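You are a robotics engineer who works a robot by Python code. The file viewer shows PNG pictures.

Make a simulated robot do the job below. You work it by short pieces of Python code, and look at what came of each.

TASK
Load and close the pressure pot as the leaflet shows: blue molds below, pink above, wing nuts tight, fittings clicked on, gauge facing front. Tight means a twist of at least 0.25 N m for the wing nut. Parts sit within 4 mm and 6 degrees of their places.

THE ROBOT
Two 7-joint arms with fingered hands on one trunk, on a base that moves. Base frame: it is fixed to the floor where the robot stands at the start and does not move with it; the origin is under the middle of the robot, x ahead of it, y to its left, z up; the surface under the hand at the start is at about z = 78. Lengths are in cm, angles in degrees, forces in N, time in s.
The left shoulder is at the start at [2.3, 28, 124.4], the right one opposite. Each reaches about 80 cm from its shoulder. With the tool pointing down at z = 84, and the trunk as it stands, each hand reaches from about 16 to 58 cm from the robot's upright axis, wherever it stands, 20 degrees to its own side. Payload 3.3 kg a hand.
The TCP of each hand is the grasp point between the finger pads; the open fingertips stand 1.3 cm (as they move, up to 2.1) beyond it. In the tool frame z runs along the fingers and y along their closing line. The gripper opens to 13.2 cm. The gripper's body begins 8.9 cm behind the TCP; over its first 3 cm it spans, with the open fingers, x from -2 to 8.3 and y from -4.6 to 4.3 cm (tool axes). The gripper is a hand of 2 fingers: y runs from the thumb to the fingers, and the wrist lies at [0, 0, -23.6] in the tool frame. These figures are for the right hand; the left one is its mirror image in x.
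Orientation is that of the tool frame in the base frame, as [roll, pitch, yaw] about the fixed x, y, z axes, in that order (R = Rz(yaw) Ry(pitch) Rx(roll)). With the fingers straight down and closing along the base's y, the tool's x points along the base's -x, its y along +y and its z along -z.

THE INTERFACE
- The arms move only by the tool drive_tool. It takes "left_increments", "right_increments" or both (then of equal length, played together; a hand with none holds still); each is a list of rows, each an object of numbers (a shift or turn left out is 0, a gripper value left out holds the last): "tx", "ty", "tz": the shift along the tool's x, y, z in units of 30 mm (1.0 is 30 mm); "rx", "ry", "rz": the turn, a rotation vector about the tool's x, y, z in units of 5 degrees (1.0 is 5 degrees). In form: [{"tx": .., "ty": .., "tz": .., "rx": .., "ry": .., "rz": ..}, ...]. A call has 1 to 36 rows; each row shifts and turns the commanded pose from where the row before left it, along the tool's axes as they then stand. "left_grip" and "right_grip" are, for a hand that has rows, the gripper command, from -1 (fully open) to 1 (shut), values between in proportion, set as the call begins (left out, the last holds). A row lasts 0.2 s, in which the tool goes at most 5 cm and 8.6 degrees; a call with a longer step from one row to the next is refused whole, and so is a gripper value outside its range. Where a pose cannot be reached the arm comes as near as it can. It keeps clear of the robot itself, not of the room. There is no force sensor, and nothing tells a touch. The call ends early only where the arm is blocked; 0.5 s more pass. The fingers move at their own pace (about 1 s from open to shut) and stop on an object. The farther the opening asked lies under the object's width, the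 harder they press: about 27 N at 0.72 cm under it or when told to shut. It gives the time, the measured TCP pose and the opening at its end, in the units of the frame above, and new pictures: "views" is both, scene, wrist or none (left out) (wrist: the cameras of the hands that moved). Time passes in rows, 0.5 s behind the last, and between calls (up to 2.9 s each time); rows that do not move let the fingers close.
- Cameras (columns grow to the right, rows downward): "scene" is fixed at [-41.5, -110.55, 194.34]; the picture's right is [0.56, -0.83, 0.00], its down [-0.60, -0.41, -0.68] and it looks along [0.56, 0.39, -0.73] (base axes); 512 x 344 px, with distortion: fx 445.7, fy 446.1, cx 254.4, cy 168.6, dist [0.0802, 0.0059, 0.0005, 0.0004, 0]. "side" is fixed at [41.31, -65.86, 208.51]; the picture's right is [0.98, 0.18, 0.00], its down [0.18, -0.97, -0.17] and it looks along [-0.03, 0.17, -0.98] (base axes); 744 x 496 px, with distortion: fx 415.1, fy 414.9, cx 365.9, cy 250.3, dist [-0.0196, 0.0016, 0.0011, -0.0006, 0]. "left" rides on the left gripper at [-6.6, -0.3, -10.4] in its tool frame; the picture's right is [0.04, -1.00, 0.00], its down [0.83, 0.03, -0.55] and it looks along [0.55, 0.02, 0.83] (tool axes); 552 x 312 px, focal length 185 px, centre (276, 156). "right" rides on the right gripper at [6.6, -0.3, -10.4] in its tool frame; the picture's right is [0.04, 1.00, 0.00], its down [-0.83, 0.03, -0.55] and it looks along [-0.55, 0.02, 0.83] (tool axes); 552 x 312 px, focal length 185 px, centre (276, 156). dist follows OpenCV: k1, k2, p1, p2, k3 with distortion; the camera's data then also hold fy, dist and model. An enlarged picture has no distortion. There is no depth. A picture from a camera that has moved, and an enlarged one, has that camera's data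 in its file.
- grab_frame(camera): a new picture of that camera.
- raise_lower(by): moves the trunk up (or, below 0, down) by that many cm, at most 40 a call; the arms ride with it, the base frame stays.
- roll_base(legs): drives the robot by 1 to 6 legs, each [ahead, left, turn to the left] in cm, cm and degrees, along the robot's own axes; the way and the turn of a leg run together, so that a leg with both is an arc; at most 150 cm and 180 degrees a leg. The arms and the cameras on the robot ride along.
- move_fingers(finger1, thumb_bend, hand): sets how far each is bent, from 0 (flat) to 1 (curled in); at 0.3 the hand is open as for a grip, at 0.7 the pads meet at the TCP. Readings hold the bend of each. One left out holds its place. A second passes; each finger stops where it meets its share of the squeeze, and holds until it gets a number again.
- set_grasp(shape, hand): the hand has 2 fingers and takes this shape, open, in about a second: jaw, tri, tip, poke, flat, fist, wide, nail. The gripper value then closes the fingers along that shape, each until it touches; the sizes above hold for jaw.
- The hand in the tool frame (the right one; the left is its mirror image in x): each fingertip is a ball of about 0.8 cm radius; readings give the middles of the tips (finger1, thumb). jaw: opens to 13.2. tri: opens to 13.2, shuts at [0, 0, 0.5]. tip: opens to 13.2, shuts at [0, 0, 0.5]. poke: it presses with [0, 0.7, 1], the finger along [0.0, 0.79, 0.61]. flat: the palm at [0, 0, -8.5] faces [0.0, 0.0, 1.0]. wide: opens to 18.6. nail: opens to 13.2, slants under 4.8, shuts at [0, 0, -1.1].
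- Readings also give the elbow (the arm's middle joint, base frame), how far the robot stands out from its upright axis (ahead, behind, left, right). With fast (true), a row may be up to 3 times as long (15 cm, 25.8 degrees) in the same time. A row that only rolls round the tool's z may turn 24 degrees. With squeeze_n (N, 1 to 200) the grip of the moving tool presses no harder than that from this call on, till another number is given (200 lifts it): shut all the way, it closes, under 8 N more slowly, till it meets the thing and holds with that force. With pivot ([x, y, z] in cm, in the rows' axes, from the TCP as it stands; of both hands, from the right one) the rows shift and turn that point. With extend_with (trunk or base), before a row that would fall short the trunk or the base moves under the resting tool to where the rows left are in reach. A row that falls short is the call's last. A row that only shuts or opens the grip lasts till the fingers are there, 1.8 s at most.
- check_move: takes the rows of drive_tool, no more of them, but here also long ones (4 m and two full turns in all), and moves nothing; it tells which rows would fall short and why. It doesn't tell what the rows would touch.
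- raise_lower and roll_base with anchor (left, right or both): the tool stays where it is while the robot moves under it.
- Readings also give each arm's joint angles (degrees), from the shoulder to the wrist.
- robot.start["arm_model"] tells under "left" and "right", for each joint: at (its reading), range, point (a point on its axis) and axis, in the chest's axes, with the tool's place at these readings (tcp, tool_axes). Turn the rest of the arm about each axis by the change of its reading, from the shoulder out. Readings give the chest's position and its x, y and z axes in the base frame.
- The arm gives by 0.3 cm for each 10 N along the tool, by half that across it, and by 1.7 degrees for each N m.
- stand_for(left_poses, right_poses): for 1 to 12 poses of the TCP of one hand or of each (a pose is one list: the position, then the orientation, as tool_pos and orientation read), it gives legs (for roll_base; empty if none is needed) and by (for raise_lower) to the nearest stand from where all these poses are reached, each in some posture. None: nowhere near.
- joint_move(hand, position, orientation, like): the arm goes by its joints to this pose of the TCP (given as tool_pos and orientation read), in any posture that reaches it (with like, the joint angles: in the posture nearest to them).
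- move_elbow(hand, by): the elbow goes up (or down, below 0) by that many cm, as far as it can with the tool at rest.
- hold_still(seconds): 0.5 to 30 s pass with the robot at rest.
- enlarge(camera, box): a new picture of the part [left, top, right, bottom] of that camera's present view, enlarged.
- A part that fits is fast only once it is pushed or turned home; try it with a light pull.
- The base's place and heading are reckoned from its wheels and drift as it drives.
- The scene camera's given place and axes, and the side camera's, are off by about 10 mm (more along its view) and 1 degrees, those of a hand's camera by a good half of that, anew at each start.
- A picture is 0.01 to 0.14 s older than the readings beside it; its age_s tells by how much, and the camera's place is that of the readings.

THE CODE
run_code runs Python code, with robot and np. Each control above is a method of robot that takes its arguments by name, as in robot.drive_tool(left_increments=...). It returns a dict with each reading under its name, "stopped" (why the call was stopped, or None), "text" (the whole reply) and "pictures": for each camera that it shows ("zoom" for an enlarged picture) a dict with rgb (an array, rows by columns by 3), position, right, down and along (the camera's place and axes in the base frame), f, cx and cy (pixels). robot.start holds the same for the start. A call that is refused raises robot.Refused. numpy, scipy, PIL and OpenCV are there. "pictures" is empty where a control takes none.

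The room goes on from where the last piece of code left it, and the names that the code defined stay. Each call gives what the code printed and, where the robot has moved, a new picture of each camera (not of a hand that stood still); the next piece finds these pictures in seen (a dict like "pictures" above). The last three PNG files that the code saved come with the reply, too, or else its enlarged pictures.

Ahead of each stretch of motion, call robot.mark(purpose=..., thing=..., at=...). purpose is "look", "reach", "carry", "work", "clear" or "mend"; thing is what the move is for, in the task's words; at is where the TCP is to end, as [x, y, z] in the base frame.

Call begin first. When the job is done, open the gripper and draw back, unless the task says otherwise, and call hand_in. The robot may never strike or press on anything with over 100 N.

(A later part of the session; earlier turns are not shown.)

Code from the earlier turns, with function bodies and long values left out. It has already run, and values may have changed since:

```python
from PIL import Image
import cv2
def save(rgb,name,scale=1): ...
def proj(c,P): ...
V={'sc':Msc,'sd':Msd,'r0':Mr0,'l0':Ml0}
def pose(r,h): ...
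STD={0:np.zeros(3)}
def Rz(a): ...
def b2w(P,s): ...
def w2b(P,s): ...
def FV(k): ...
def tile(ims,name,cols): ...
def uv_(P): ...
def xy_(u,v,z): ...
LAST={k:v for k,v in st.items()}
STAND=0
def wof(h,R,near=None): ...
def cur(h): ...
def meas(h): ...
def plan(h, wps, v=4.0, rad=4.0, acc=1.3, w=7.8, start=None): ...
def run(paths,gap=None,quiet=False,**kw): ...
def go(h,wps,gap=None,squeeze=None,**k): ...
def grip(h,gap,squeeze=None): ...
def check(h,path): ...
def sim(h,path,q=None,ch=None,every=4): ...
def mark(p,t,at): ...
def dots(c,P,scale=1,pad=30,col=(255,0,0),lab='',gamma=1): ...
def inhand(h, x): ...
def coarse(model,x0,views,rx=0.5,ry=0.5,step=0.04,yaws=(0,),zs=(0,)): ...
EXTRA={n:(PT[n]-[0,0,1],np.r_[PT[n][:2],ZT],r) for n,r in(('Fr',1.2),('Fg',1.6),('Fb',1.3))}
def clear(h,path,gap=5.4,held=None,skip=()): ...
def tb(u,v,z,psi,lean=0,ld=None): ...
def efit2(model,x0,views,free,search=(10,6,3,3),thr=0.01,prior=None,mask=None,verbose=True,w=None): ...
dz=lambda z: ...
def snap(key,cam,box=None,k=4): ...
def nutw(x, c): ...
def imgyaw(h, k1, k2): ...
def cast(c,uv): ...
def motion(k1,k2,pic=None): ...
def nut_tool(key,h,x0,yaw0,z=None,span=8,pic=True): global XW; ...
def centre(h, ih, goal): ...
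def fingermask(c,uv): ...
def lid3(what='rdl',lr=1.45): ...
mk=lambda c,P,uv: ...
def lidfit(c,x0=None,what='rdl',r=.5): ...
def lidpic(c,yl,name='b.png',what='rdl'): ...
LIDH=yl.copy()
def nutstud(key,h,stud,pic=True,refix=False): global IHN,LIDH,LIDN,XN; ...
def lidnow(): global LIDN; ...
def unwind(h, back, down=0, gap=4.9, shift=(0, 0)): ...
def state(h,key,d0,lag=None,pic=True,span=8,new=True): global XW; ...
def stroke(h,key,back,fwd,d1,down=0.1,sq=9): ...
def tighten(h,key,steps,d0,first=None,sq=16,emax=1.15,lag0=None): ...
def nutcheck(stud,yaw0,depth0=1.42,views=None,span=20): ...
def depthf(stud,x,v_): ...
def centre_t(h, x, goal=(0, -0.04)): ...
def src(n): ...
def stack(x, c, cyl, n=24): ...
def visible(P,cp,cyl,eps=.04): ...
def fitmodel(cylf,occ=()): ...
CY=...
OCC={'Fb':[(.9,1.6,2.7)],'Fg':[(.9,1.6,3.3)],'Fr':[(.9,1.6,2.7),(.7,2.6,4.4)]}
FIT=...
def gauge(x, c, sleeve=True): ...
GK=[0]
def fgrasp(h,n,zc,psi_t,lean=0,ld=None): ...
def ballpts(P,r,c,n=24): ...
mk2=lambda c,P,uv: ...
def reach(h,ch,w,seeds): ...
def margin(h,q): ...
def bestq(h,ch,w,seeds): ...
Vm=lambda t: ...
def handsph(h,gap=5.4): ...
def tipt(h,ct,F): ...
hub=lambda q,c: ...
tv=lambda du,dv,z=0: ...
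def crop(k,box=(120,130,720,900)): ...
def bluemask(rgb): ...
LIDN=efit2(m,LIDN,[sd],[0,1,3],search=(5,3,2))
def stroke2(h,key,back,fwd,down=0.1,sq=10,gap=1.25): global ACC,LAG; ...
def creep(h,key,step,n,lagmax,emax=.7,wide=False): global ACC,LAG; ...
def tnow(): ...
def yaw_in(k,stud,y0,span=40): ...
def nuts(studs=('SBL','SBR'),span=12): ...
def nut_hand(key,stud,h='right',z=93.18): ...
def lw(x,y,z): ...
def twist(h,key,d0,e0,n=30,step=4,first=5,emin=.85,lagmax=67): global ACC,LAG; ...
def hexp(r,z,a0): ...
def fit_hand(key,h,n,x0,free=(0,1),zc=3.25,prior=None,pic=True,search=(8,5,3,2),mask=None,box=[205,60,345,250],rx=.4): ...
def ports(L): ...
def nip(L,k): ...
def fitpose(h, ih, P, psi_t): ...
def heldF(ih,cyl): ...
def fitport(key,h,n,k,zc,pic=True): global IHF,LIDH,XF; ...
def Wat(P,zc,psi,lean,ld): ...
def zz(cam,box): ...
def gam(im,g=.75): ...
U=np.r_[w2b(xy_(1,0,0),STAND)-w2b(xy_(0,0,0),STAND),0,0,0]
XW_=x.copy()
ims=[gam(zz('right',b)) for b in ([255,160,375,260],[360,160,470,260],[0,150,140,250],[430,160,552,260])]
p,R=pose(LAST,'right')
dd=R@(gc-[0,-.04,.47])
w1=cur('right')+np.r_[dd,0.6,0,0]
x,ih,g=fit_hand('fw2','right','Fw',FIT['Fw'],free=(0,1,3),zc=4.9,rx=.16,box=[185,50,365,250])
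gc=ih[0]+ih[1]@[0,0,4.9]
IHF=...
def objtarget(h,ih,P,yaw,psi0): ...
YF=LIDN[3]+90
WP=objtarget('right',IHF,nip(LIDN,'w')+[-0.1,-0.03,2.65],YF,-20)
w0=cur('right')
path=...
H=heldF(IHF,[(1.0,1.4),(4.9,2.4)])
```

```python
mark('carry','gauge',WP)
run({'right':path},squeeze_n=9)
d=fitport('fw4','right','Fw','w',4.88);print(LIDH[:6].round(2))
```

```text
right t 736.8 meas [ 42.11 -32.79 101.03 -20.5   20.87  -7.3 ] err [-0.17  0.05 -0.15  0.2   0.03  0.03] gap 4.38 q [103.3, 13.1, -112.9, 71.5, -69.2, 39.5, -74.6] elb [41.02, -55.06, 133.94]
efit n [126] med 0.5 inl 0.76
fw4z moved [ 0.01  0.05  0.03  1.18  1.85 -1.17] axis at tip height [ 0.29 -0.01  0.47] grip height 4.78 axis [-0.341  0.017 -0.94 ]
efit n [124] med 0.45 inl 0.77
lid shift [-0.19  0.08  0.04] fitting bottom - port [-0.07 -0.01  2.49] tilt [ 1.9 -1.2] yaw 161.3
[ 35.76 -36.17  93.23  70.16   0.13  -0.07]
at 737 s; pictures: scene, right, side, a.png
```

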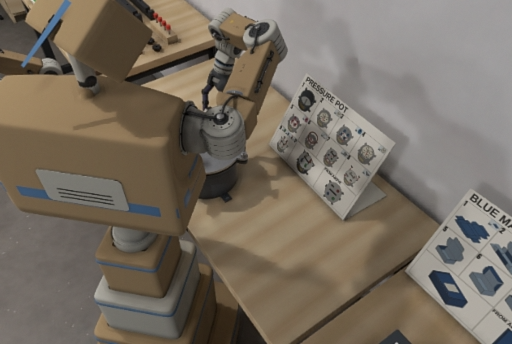

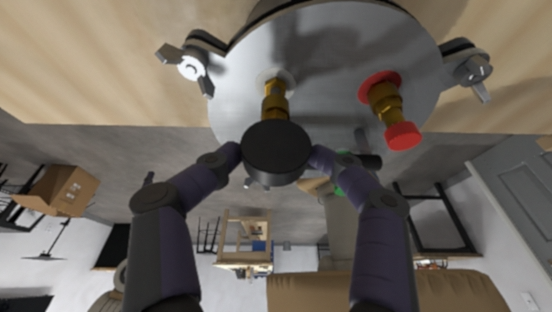

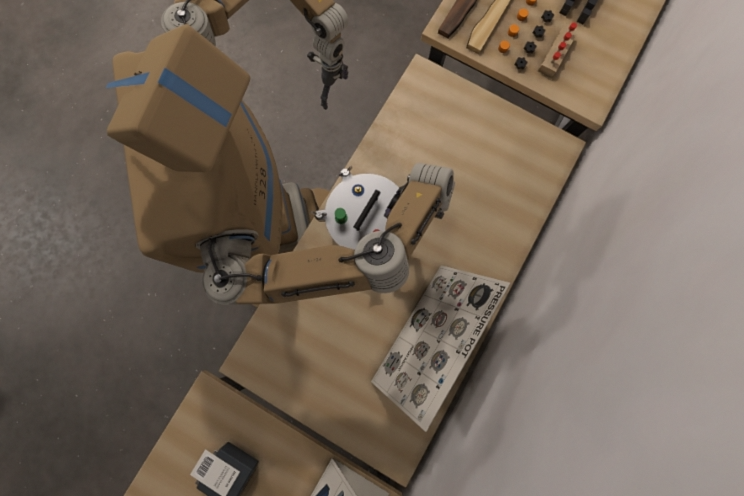

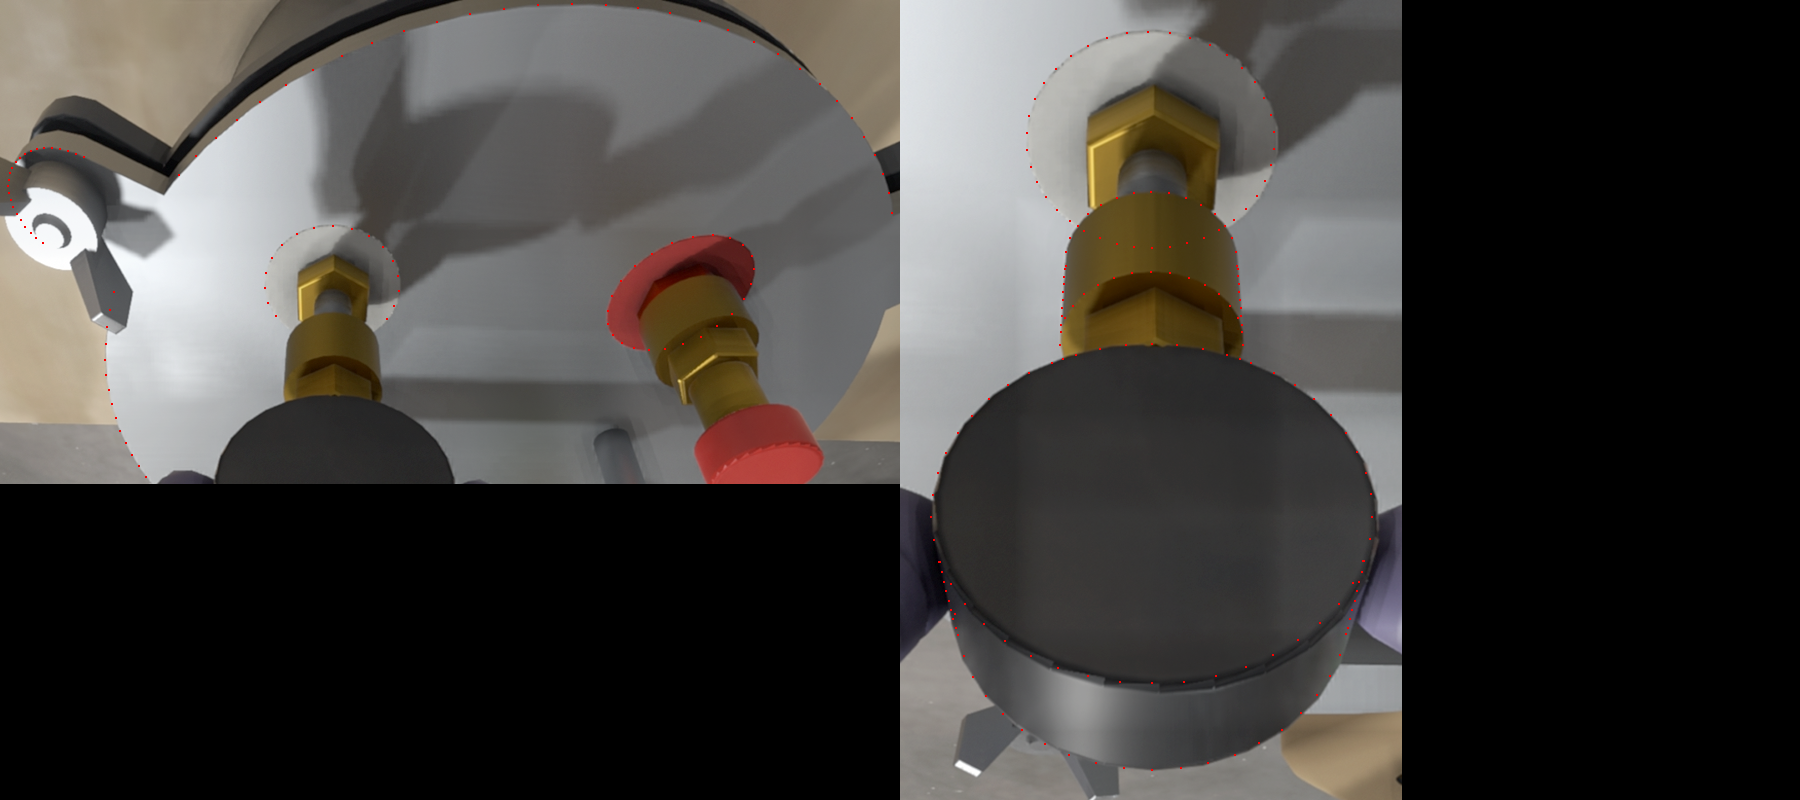

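```python
def crop(key,box,k=6):
    c=V[key];return c
a,b=V['fw3'],V['fw4z'];print(a['rgb'].shape,b['rgb'].shape,a['cx'],b['cx'],a['cy'],b['cy'],a['f'],b['f'])
def cut(c,x0,y0,x1,y1,k=6):
    s=c['f']/185;M=np.array([[s/k,0,c['cx']+(x0-276)*s],[0,s/k,c['cy']+(y0-156)*s]])
    return cv2.warpAffine(np.asarray(c['rgb']).astype(np.uint8),M,(int((x1-x0)*k),int((y1-y0)*k)),flags=cv2.INTER_CUBIC|cv2.WARP_INVERSE_MAP)
A=cut(a,230,85,320,195,9);B=cut(b,230,85,320,195,9)
ga,gb=[cv2.cvtColor(np.asarray(gam(Image.fromarray(i),.6)),cv2.COLOR_RGB2GRAY) for i in (A,B)]
o=np.dstack([ga,gb,gb]);save(o,'a.png')
```

```text
(1200, 1080, 3) (1140, 840, 3) 546.0491670418729 426.03836109860424 636.0572714993247 576.0518685276902 1110.6 1110.6
at 737 s; pictures: a.png
```

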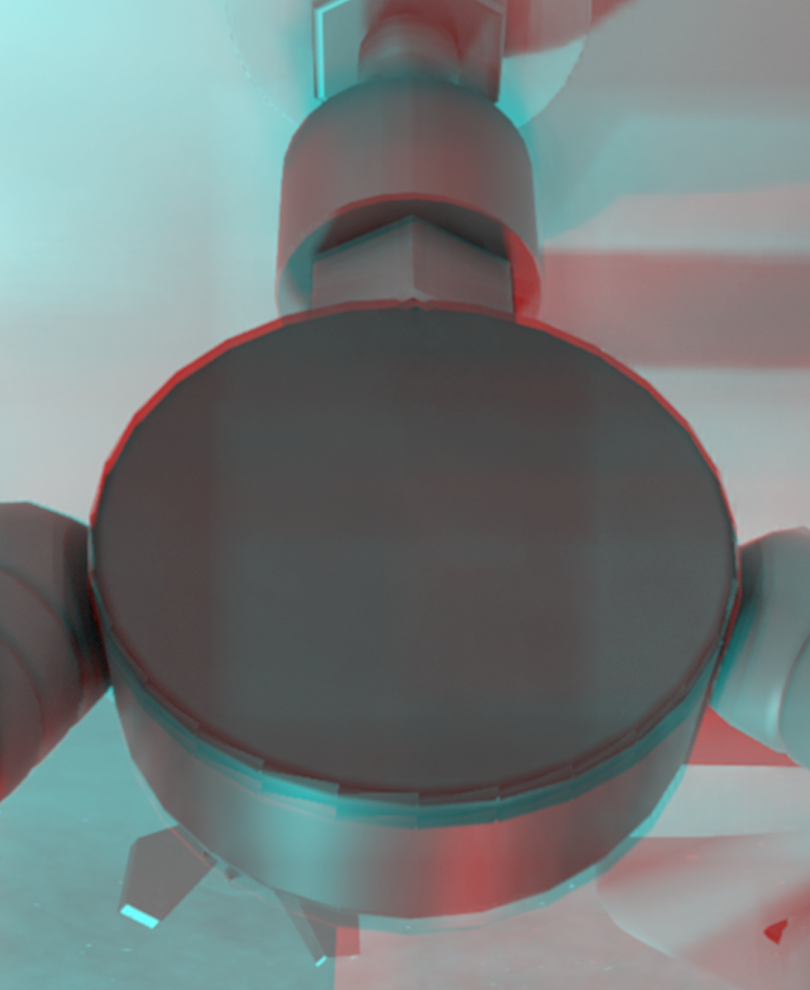

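```python
T=objtarget('right',IHF,nip(LIDH,'w')+[0,0,2.42],LIDH[3]+90+.3,-20);dl=T-meas('right');print(dl.round(2))
w1=cur('right')+dl;w2=w1+dz(-1.42)
mark('work','gauge',w2)
go('right',[(w1,.3),(w2,.35)],rad=.1,squeeze=9)
d=fitport('fw5','right','Fw','w',4.8);print(LIDH[:6].round(2))
```

```text
[-0.1   0.13 -0.07 -0.92 -1.95  0.92]
right t 738.8 meas [ 42.04 -32.83  99.56 -21.61  18.98  -6.38] err [-0.14 -0.12 -0.12  0.02  0.1   0.03] gap 4.1 q [101.9, 12.7, -112.6, 72.8, -68.6, 35.7, -71.9] elb [41.06, -54.58, 133.1]
efit n [125] med 0.63 inl 0.68
fw5z moved [ 0.13 -0.04 -0.04 -2.16 -0.91  0.71] axis at tip height [ 0.34 -0.05  0.47] grip height 4.8 axis [-0.359  0.011 -0.933]
efit n [147] med 0.51 inl 0.78
lid shift [-0.21 -0.07 -0.01] fitting bottom - port [ 0.17 -0.07  1.03] tilt [-0.8  0.8] yaw 158.1
[ 35.74 -36.32  93.2   70.16   0.26  -0.07]
at 739 s; pictures: scene, right, side, a.png
```

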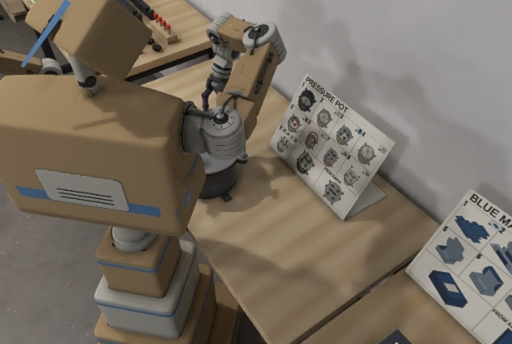

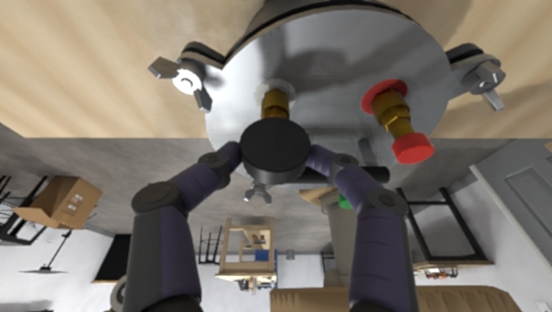

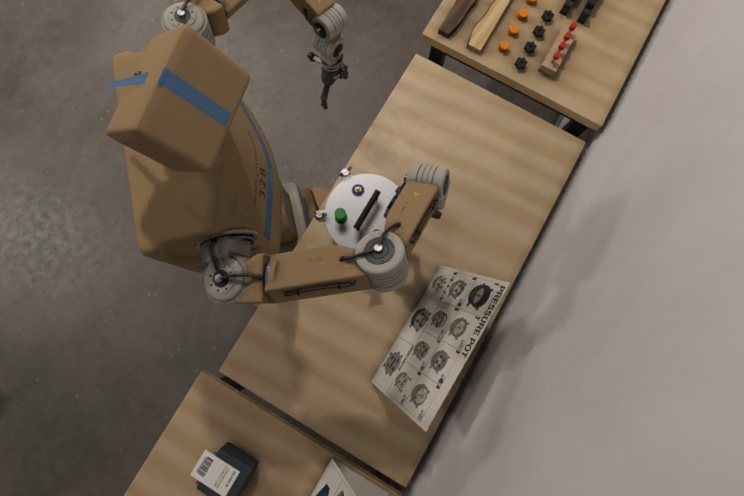

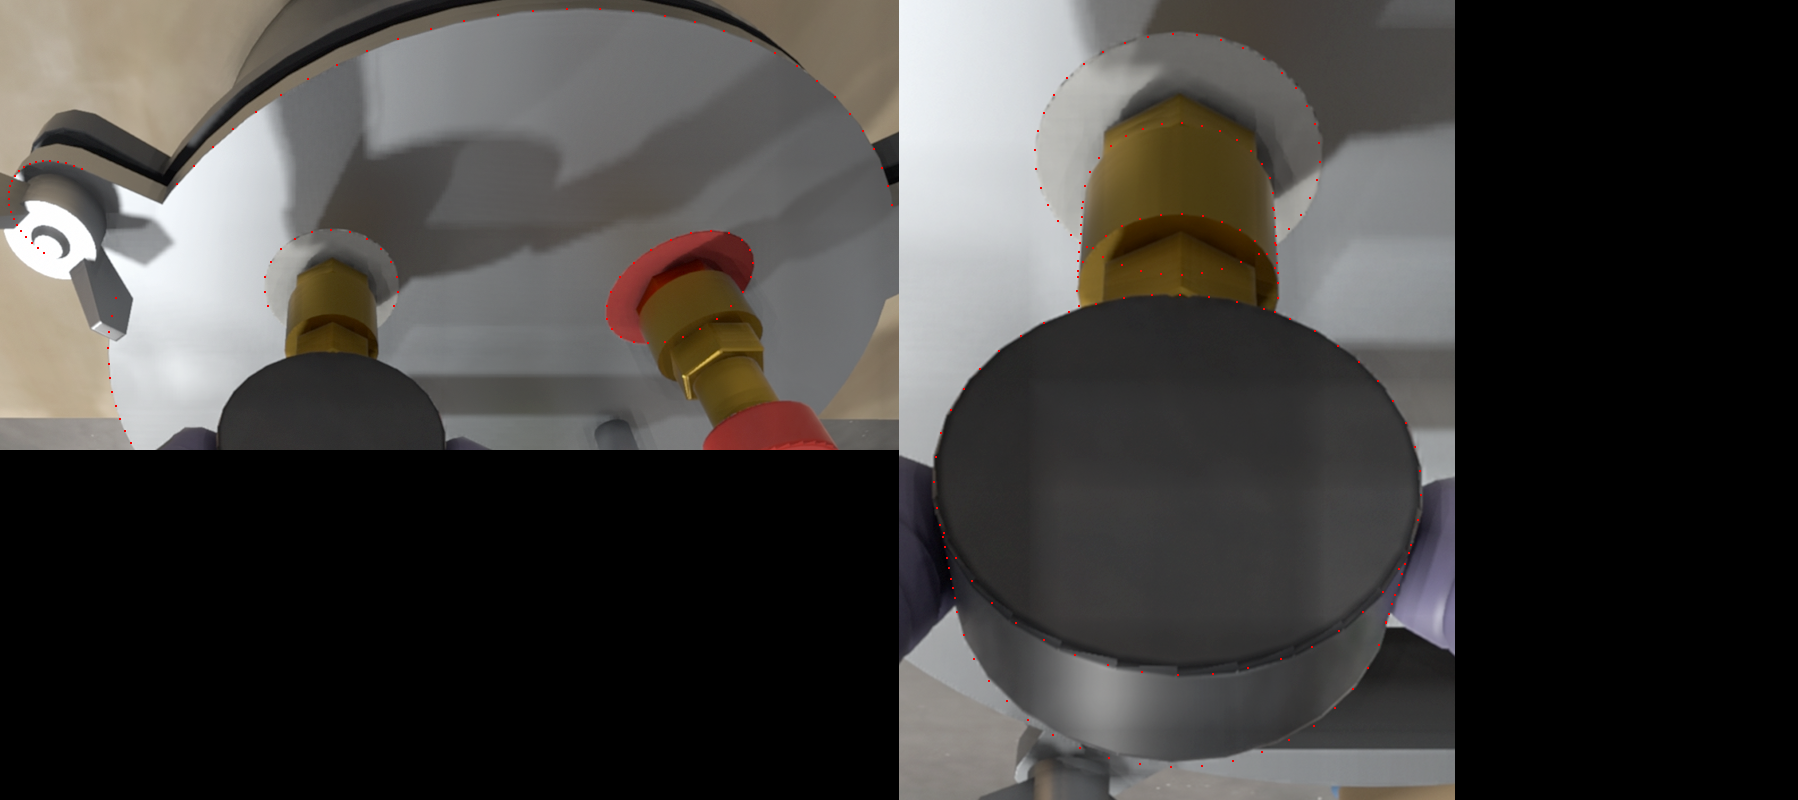

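```python
print(LAST['right_fingertips'])
w=cur('right');W_W0=w.copy();M_W0=meas('right')
w1=w+np.array([0,0,-0.1,0.5,0,0]);w2=w1+dz(-0.6)
mark('work','gauge',w2)
go('right',[(w1,.15),(w2,.2)],rad=.1,gap=3.85,squeeze=13)
d=fitport('fw6','right','Fw','w',4.8);print(LIDH[:6].round(2),LAST['right_fingertips'])
```

```text
[[0.01, 2.69, 0.5], [0.01, -2.9, 0.49]]
right t 740.3 meas [ 42.17 -32.79  99.21 -21.06  18.94  -6.47] err [-0.01 -0.08  0.23  0.07  0.05 -0.06] gap 4.18 q [101.6, 12.5, -113.0, 72.1, -68.2, 35.9, -72.8] elb [40.95, -54.34, 133.01]
efit n [135] med 0.49 inl 0.75
fw6z moved [-0.13 -0.02  0.11  0.04  1.29 -0.58] axis at tip height [0.34 0.02 0.47] grip height 4.69 axis [-0.336  0.012 -0.942]
efit n [144] med 0.5 inl 0.69
lid shift [-0.14 -0.04 -0.1 ] fitting bottom - port [ 0.12 -0.05  0.88] tilt [ 0.4 -0.1] yaw 158.7
[ 35.8  -36.28  93.1   70.04   0.18  -0.11] [[-0.02, 2.76, 0.35], [0.01, -2.77, 0.38]]
at 740 s; pictures: scene, side, a.png
```

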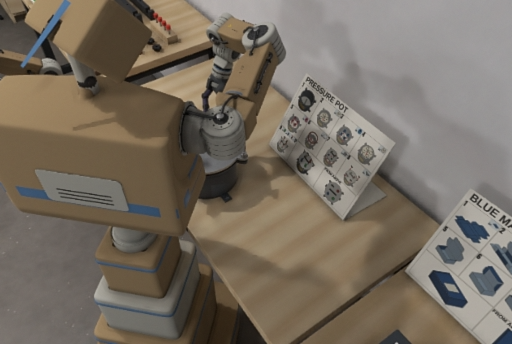

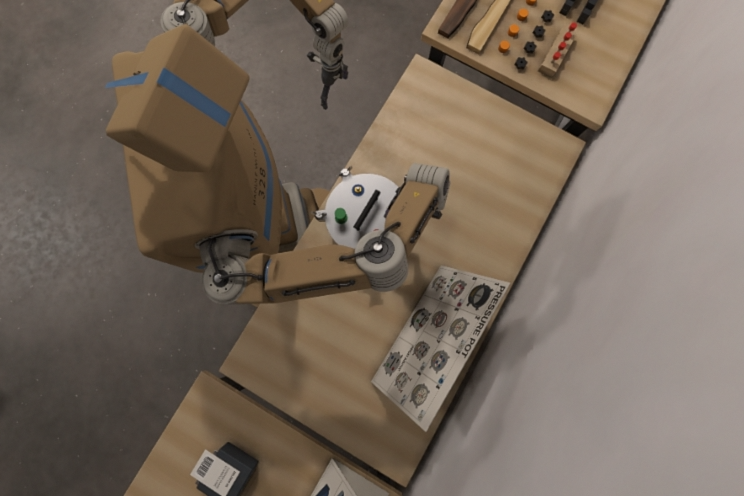

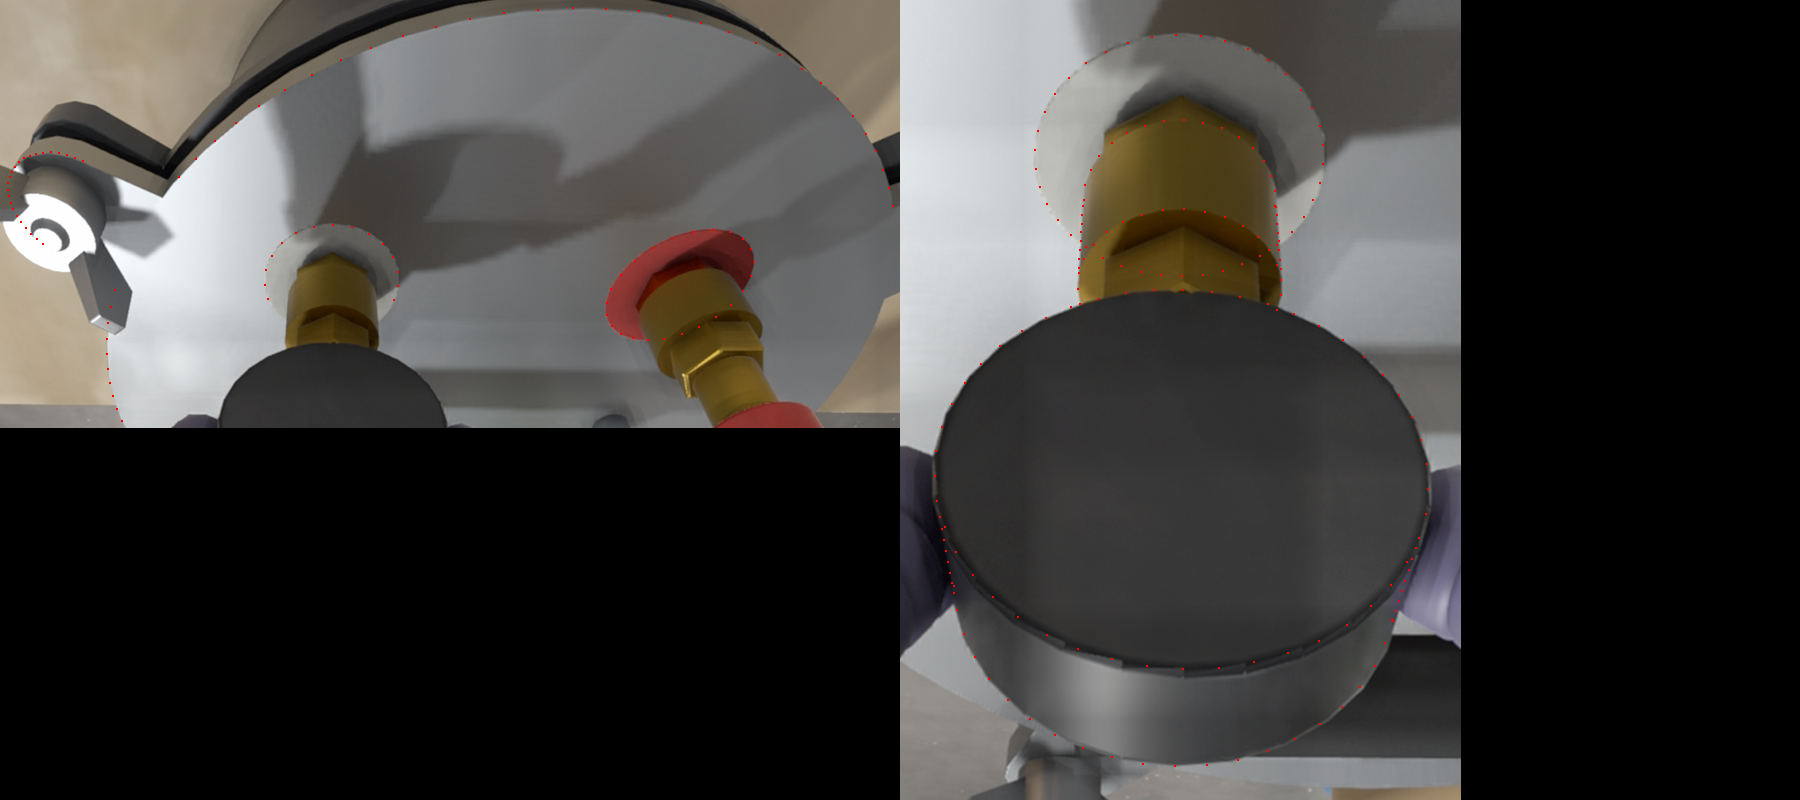

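```python
w=cur('right');print(w);w2=w.copy();w2[2]=W_W0[2]+0.3
mark('work','gauge',w2)
go('right',[(w2,.4)],squeeze=13)
d=fitport('fw7','right','Fw','w',4.8);print(LIDH[:6].round(2),LAST['right_fingertips'])
```

```text
[ 42.18167373 -32.70782017  98.98212567 -21.1256815   18.88881502  -6.41214643]
right t 741.4 meas [ 42.17 -32.86  99.58 -21.11  18.76  -6.11] err [-0.01 -0.15 -0.4   0.02 -0.13  0.3 ] gap 3.9 q [102.1, 12.7, -112.6, 73.1, -68.7, 35.6, -72.1] elb [41.04, -54.8, 133.49]
efit n [96] med 0.9 inl 0.56
fw7z moved [ 0.18  0.03 -0.04 -2.09 -1.44  1.02] axis at tip height [ 0.36 -0.11  0.47] grip height 4.73 axis [-0.364  0.005 -0.931]
efit n [144] med 0.5 inl 0.75
lid shift [-0.1  -0.03 -0.01] fitting bottom - port [ 0.27 -0.14  1.12] tilt [-1.3  1.3] yaw 156.6
[ 35.85 -36.29  93.17  70.23   0.06  -0.01] [[-0.08, 2.75, 0.51], [-0.02, -2.83, 0.47]]
at 741 s; pictures: scene, side, a.png
```

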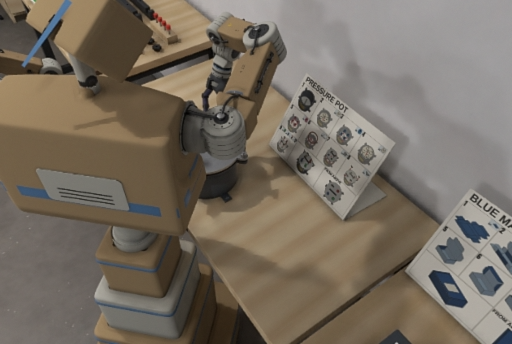

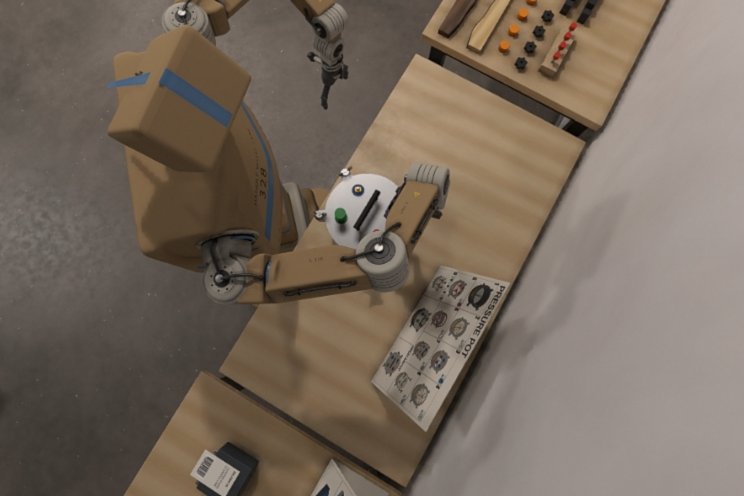

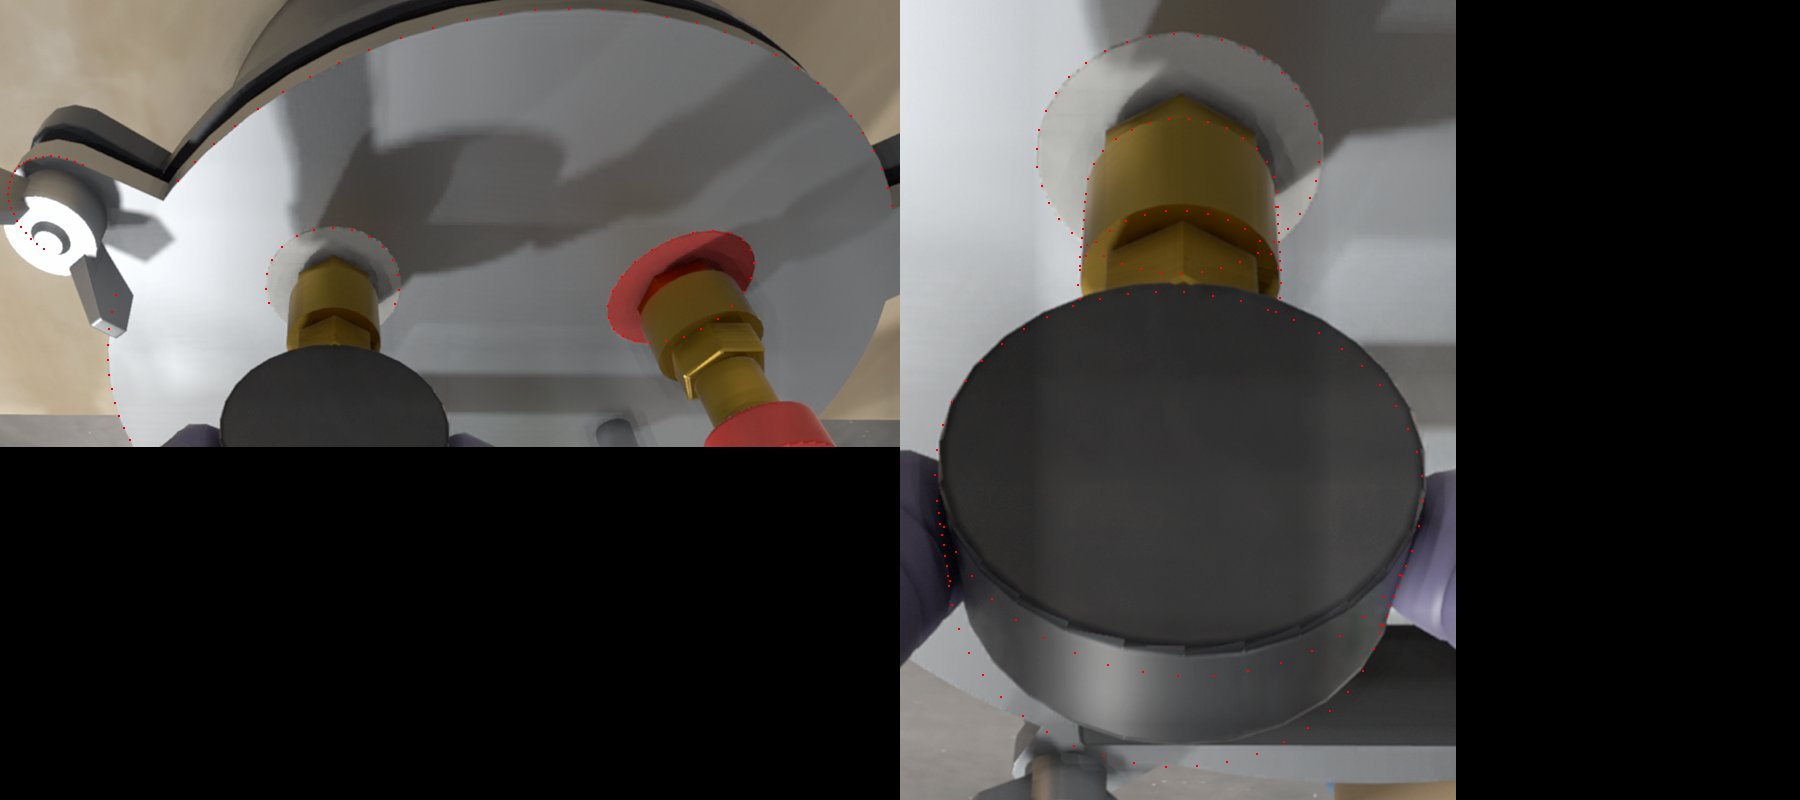

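```python
def onport(key,n,k,yaw=160):
    c=FV(key);cz=FV(key+'z');m=lid3('rdl',1.4);mm=fitmodel(CY[n],OCC[n]) if n!='Fw' else gauge
    x=np.r_[nip(LIDN,k)+[0,0,.8],yaw,0,0,FIT[n][6:]];GK[0]+=1
    hull=cv2.convexHull(proj(c,mm(x,c)[0]).astype(np.float32))
    def mk3(c,P,uv): return mk(c,P,uv)&np.array([cv2.pointPolygonTest(hull,(float(a),float(b)),True)<-10 for a,b in np.nan_to_num(uv)])
    P0,T0=m(LIDN,c);keep=mk3(c,P0,proj(c,P0))
    y=coarse(lambda q:tuple(a[keep] for a in m(q,c)),LIDN,[c],rx=.32,ry=.32,step=.08,zs=(-.15,0,.15))
    L=efit2(m,y,[c],[0,1,2,3,4,5],search=(8,5,3,3),prior={3:.15,4:.15,5:.15},mask=mk3,verbose=False)
    x[:3]=nip(L,k)+[0,0,.8]
    x=coarse(lambda q:mm(q,cz),x,[cz],rx=.08,ry=.08,step=.04,zs=np.arange(-.3,.61,.05))
    x=efit2(mm,x,[cz],[0,1,2]+([3] if n=='Fw' else []),search=(6,4,3,2),thr=.006,verbose=False)
    print(key,(x[:3]-nip(L,k)).round(2),'yaw to lid',round(x[3]-L[3]-90,1));return x,dots(cz,mm(x,cz)[0],600,pad=30,gamma=.8)
o=[onport(k,'Fw','w') for k in('fw5','fw6','fw7')];tile([i[1] for i in o],'a.png',3)
```

```text
fw5 [ 0.11 -0.03  1.  ] yaw to lid -1.6
fw6 [ 0.11 -0.03  0.84] yaw to lid 0.7
fw7 [ 0.12 -0.06  0.88] yaw to lid -1.5
at 741 s; pictures: a.png
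```

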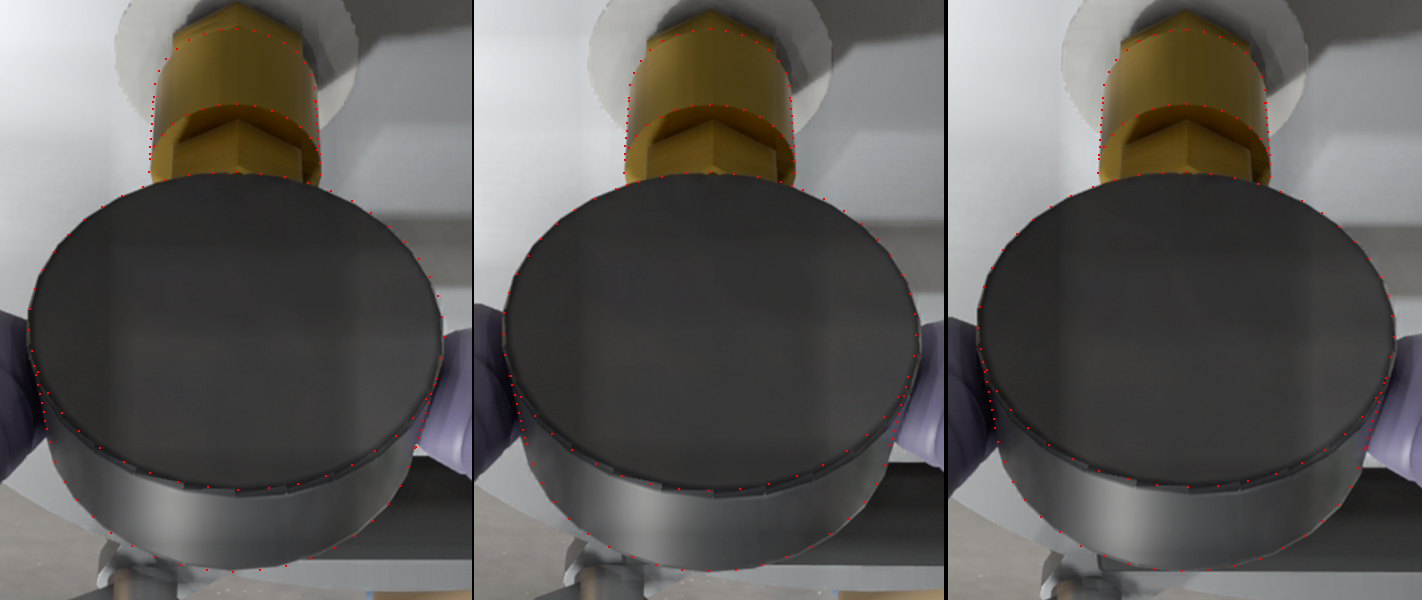

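```python
XWs=o[2][0].copy()
ks=list(V);print(len(ks));print([(k,V[k]['name'],V[k]['rgb'].shape[:2],V[k].get('stand')) for k in ks[-110:] if V[k]['rgb'].shape[1]>1000])
print(V[ks[-1]].keys());print(LAST['text'])
```

```text
366
[('n4c3w', 'right', (1092, 1932), 4), ('n4c4w', 'right', (1092, 1932), 4), ('n4c5w', 'right', (1092, 1932), 4), ('n4c6w', 'right', (1092, 1932), 4), ('n4c7w', 'right', (1092, 1932), 4), ('n4c8w', 'right', (1092, 1932), 4), ('n4c9w', 'right', (1092, 1932), 4), ('n4c10w', 'right', (1092, 1932), 4), ('n4c11w', 'right', (1092, 1932), 4), ('n4c12w', 'right', (1092, 1932), 4), ('n4c13w', 'right', (1092, 1932), 4), ('r40', 'right', (1248, 2208), 4), ('t5', 'right', (1248, 2208), 4), ('t6', 'right', (1248, 2208), 4), ('lk6', 'right', (1092, 1932), 4), ('t7', 'right', (1248, 2208), 4), ('t8', 'right', (1248, 2208), 4), ('t9', 'right', (1248, 2208), 4), ('t10', 'right', (1248, 2208), 4), ('ch1', 'side', (1062, 1107), 4), ('lk7', 'right', (1092, 1932), 4), ('t11', 'right', (1248, 2208), 4), ('t12', 'right', (1248, 2208), 4), ('t13', 'right', (1248, 2208), 4), ('t14', 'right', (1248, 2208), 4), ('lk8', 'right', (1092, 1932), 4), ('fr3', 'right', (1248, 2208), 4), ('fr9', 'right', (1248, 2208), 4), ('fr10', 'right', (1248, 2208), 4), ('fr11', 'right', (1248, 2208), 4), ('fr12', 'right', (1248, 2208), 4), ('fr13', 'right', (1248, 2208), 4), ('fg4', 'right', (1248, 2208), 4), ('fg5', 'right', (1248, 2208), 4), ('fg6', 'right', (1248, 2208), 4), ('fg7', 'right', (1248, 2208), 4), ('fw1', 'right', (1200, 1080), 4), ('fw2', 'right', (1200, 1080), 4), ('fw3', 'right', (1200, 1080), 4), ('fw4', 'right', (1248, 2208), 4), ('fw5', 'right', (1248, 2208), 4), ('fw6', 'right', (1248, 2208), 4), ('fw7', 'right', (1248, 2208), 4)]
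dict_keys(['rgb', 'position', 'right', 'down', 'along', 'f', 'cx', 'cy', 'name', 'stand', 'tool'])
time_s: 741.4
left_tool_pos: [16.83, 6.85, 83.01]
left_orientation: [180.0, -0.1, -20.1]
left_finger_gap: 10.86
left_shape: jaw
left_bend: [0.37, 0.37]
left_fingertips: [[0.0, 6.3, 0.5], [0.05, -6.42, 0.52]]
left_joint angles: [84.1, 47.8, -118.9, 102.8, -57.4, -11.4, 8.8]
left_elbow: [1.89, 15.47, 124.77]
right_tool_pos: [42.17, -32.86, 99.58]
right_orientation: [178.9, 19.7, -21.3]
right_finger_gap: 3.9
right_shape: jaw
right_bend: [0.59, 0.58]
right_fingertips: [[-0.08, 2.75, 0.51], [-0.02, -2.83, 0.47]]
right_joint angles: [102.1, 12.7, -112.6, 73.1, -68.7, 35.6, -72.1]
right_elbow: [41.04, -54.8, 133.49]
right joints allow a turn about the tool's z of: [250.0, -120.0]
trunk travel left (down, up): [-56.4, 19.7]
robot x, y, heading: [-0.03, -38.07, 23.9]
stands out: [52.0, 28.7, 55.4, 39.1]
chest position: [0.57, -37.45, 128.34]
chest axes: [[0.9143, 0.4049, -0.0133], [-0.4049, 0.9143, -0.0006], [0.0119, 0.006, 0.9999]]
at 741 s; pictures: none, as the robot has not moved
```

```python
ks=list(V)
print([(i,k,V[k]['name'][0:2],V[k]['rgb'].shape[1],V[k].get('stand')) for i,k in enumerate(ks) if i>150 and i<262 and V[k]['rgb'].shape[1]>1000])
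print(robot.start['text'][:1500])
```

```text
[(156, 'fb0', 'le', 2208, 3), (161, 'r20', 'ri', 2208, 4), (162, 'l20', 'le', 2208, 4), (163, 'r21', 'ri', 1080, 4), (164, 'l21', 'le', 1080, 4), (171, 'n34', 'ri', 2208, 4), (174, 'n35', 'ri', 2208, 4), (189, 'm_scene', 'sc', 1509, 4), (190, 'm_side', 'si', 1979, 4), (191, 'm_left', 'le', 1656, 4), (192, 'm_right', 'ri', 1656, 4), (193, 'm_s2', 'si', 1840, 4), (194, 'm_l2', 'le', 1080, 4), (217, 't3', 'ri', 2208, 4), (218, 't4', 'ri', 2208, 4), (220, 'lk1', 'le', 1932, 4), (221, 'lk2', 'le', 1929, 4), (222, 'r30', 'ri', 2208, 4), (224, 'lk3', 'ri', 1932, 4), (228, 'n43', 'ri', 2208, 4), (230, 'lk4', 'ri', 1932, 4), (232, 'n44', 'ri', 2208, 4), (240, 'lk5', 'ri', 1932, 4), (242, 'n4b0w', 'ri', 1932, 4), (244, 'n4b1w', 'ri', 1932, 4), (246, 'n4b2w', 'ri', 1932, 4), (248, 'n4b3w', 'ri', 1932, 4), (250, 'n4c0w', 'ri', 1932, 4), (252, 'n4c1w', 'ri', 1932, 4), (254, 'n4c2w', 'ri', 1932, 4), (256, 'n4c3w', 'ri', 1932, 4), (258, 'n4c4w', 'ri', 1932, 4), (260, 'n4c5w', 'ri', 1932, 4)]
time_s: 0.0
left_tool_pos: [34.75, -0.26, 108.0]
left_orientation: [179.8, -0.2, 179.9]
left_finger_gap: 13.18
left_shape: jaw
left_bend: [0.3, 0.3]
left_fingertips: [[0.01, 7.42, 0.51], [0.01, -7.5, 0.55]]
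left_joint angles: [126.6, -11.4, -104.6, 81.3, -73.4, 37.7, -86.3]
left_elbow: [25.31, 19.49, 140.32]
right_tool_pos: [39.33, -40.82, 109.72]
right_orientation: [179.9, 0.0, 180.0]
right_finger_gap: 13.19
right_shape: jaw
right_bend: [0.3, 0.3]
right_fingertips: [[-0.03, 7.4, 0.52], [-0.01, -7.34, 0.45]]
right_joint angles: [-30.2, 145.6, 23.3, 96.8, -60.6, 41.7, 45.4]
right_elbow: [17.3, -43.61, 144.07]
trunk travel left (down, up): [-52.5, 23.6]
robot x, y, heading: [-0.14, -0.05, -0.3]
stands out: [44.3, 28.0, 33.9, 51.2]
chest position: [0.74, -0.24, 124.34]
chest axes: [[0.9998, 0.0, -0.0182], [0.0, 1.0, 0.0019], [0.0182, -0.0019, 0.9998]]
at 741 s; pictures: none, as the robot has not moved
```

```python
snap('cl1','left',None,4);snap('cs1','scene',None,4);snap('cd1','side',None,4)
ks=list(V);KS=[k for i,k in enumerate(ks) if i>=189 and V[k]['rgb'].shape[1]>1400]
def floormap(KS,u0=-200,u1=60,v0=-170,v1=170,ppc=4,z=1.3,maxd=330):
    us=np.arange(u1,u0,-1/ppc);vs=np.arange(v1,v0,-1/ppc);UU,VV=np.meshgrid(us,vs,indexing='ij')
    o=xy_(0,0,z);eu=xy_(1,0,z)-o;ev=xy_(0,1,z)-o;P=o+UU[...,None]*eu+VV[...,None]*ev
    best=np.zeros(UU.shape);img=np.zeros(UU.shape+(3,),np.uint8)
    for k in KS:
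        c=FV(k);rgb=np.asarray(c['rgb']).astype(np.uint8);cp=np.array(c['position']);d=P-cp;dep=d@np.array(c['along']);dist=np.linalg.norm(d,axis=-1)
        uv=proj(c,P).astype(np.float32);ok=(dep>5)&(uv[...,0]>1)&(uv[...,0]<rgb.shape[1]-2)&(uv[...,1]>1)&(uv[...,1]<rgb.shape[0]-2)&(dist<maxd)
        cu=uv_(cp);t=(cp[2]-78)/(cp[2]-z)
        if t>0:
            bu=cu[0]+(UU-cu[0])*t;bv=cu[1]+(VV-cu[1])*t;ok&=~((bu>-16.5))
        f=cv2.GaussianBlur(rgb,(0,0),2).astype(float);mx=f.max(2);mn=f.min(2)
        g=((mx-mn)<.16*mx+3)&(mx>35)&(f[...,2]<=f[...,1]+4)
        g=cv2.morphologyEx(g.astype(np.uint8),cv2.MORPH_CLOSE,np.ones((41,41),np.uint8));g=cv2.erode(g,np.ones((7,7),np.uint8))
        ok&=cv2.remap(g,uv[...,0],uv[...,1],cv2.INTER_NEAREST)>0
        s=np.where(ok,c['f']/dist*np.sqrt(abs(d[...,2])/dist),0);m=s>best
        col=cv2.remap(rgb,uv[...,0],uv[...,1],cv2.INTER_LINEAR);img[m]=col[m];best[m]=s[m]
    img[best==0]=(120,0,0);im=gam(Image.fromarray(img),.7);from PIL import ImageDraw;D=ImageDraw.Draw(im)
    px=lambda u,v:((v1-v)*ppc,(u1-u)*ppc)
    D.line([px(-16.3,61),px(-16.3,-61),px(49.5,-61),px(49.5,61),px(-16.3,61)],fill=(255,255,0))
    for u in range(-200,61,50):
        for v in range(-150,151,50): D.text(px(u,v),'+%d,%d'%(u,v),fill=(0,255,255))
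    b=uv_(b2w(np.r_[LAST['robot x, y, heading'][:2],0],STAND));D.ellipse([px(b[0]+2,b[1]+2),px(b[0]-2,b[1]-2)],outline=(0,255,0))
    return im
floormap(KS).save('a.png')
```

```text
at 741 s; pictures: a.png
```

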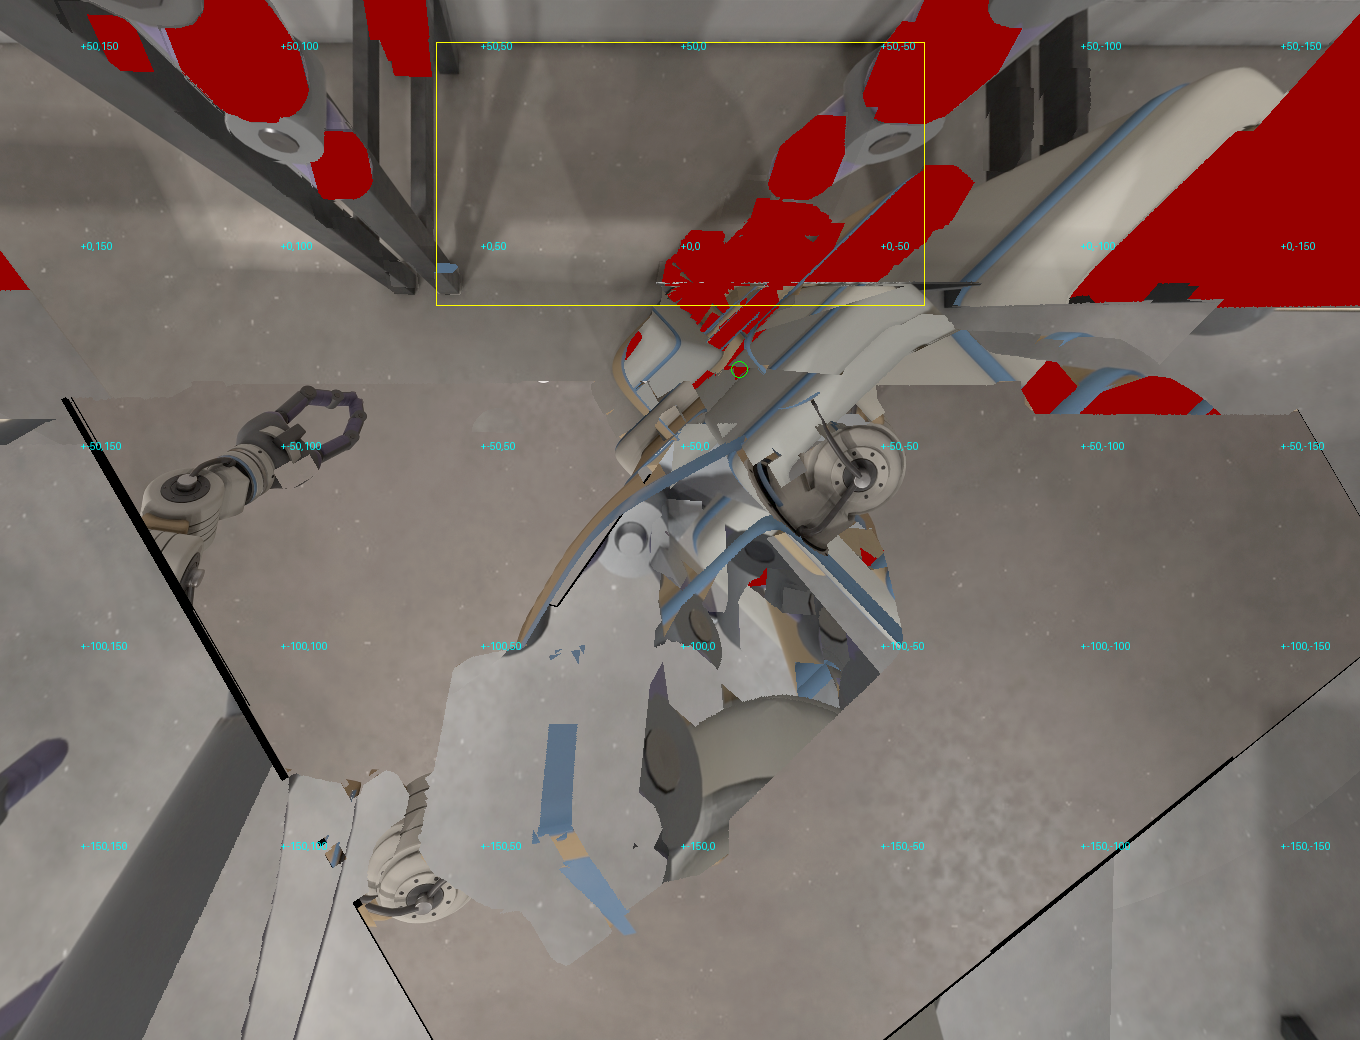

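```python
P=xy_(-7,58.5,1.3);ims=[]
for k in KS:
    c=FV(k);d=P-np.array(c['position'])
    if d@np.array(c['along'])<5: continue
    uv=proj(c,P);H,W=c['rgb'].shape[:2]
    if 0<uv[0]<W and 0<uv[1]<H:
        px=np.asarray(c['rgb'])[int(uv[1]),int(uv[0])].astype(float)
        if px[2]>px[0]*1.15 or c['name']=='left':
            im=gam(Image.fromarray(np.asarray(c['rgb']).astype(np.uint8)).crop((int(uv[0]-110),int(uv[1]-110),int(uv[0]+110),int(uv[1]+110))).resize((440,440)));ims.append(im);print(k,px)
tile(ims[:12],'a.png',4)
save(np.asarray(gam(Image.fromarray(np.asarray(V['cl1']['rgb']).astype(np.uint8)))),'b.png',.85)
```

```text
m_scene [ 52.  75. 101.]
lk1 [34. 31. 29.]
lk2 [24. 22. 20.]
lk3 [47. 45. 58.]
cl1 [23. 21. 19.]
cs1 [52. 74. 99.]
at 741 s; pictures: a.png, b.png
```

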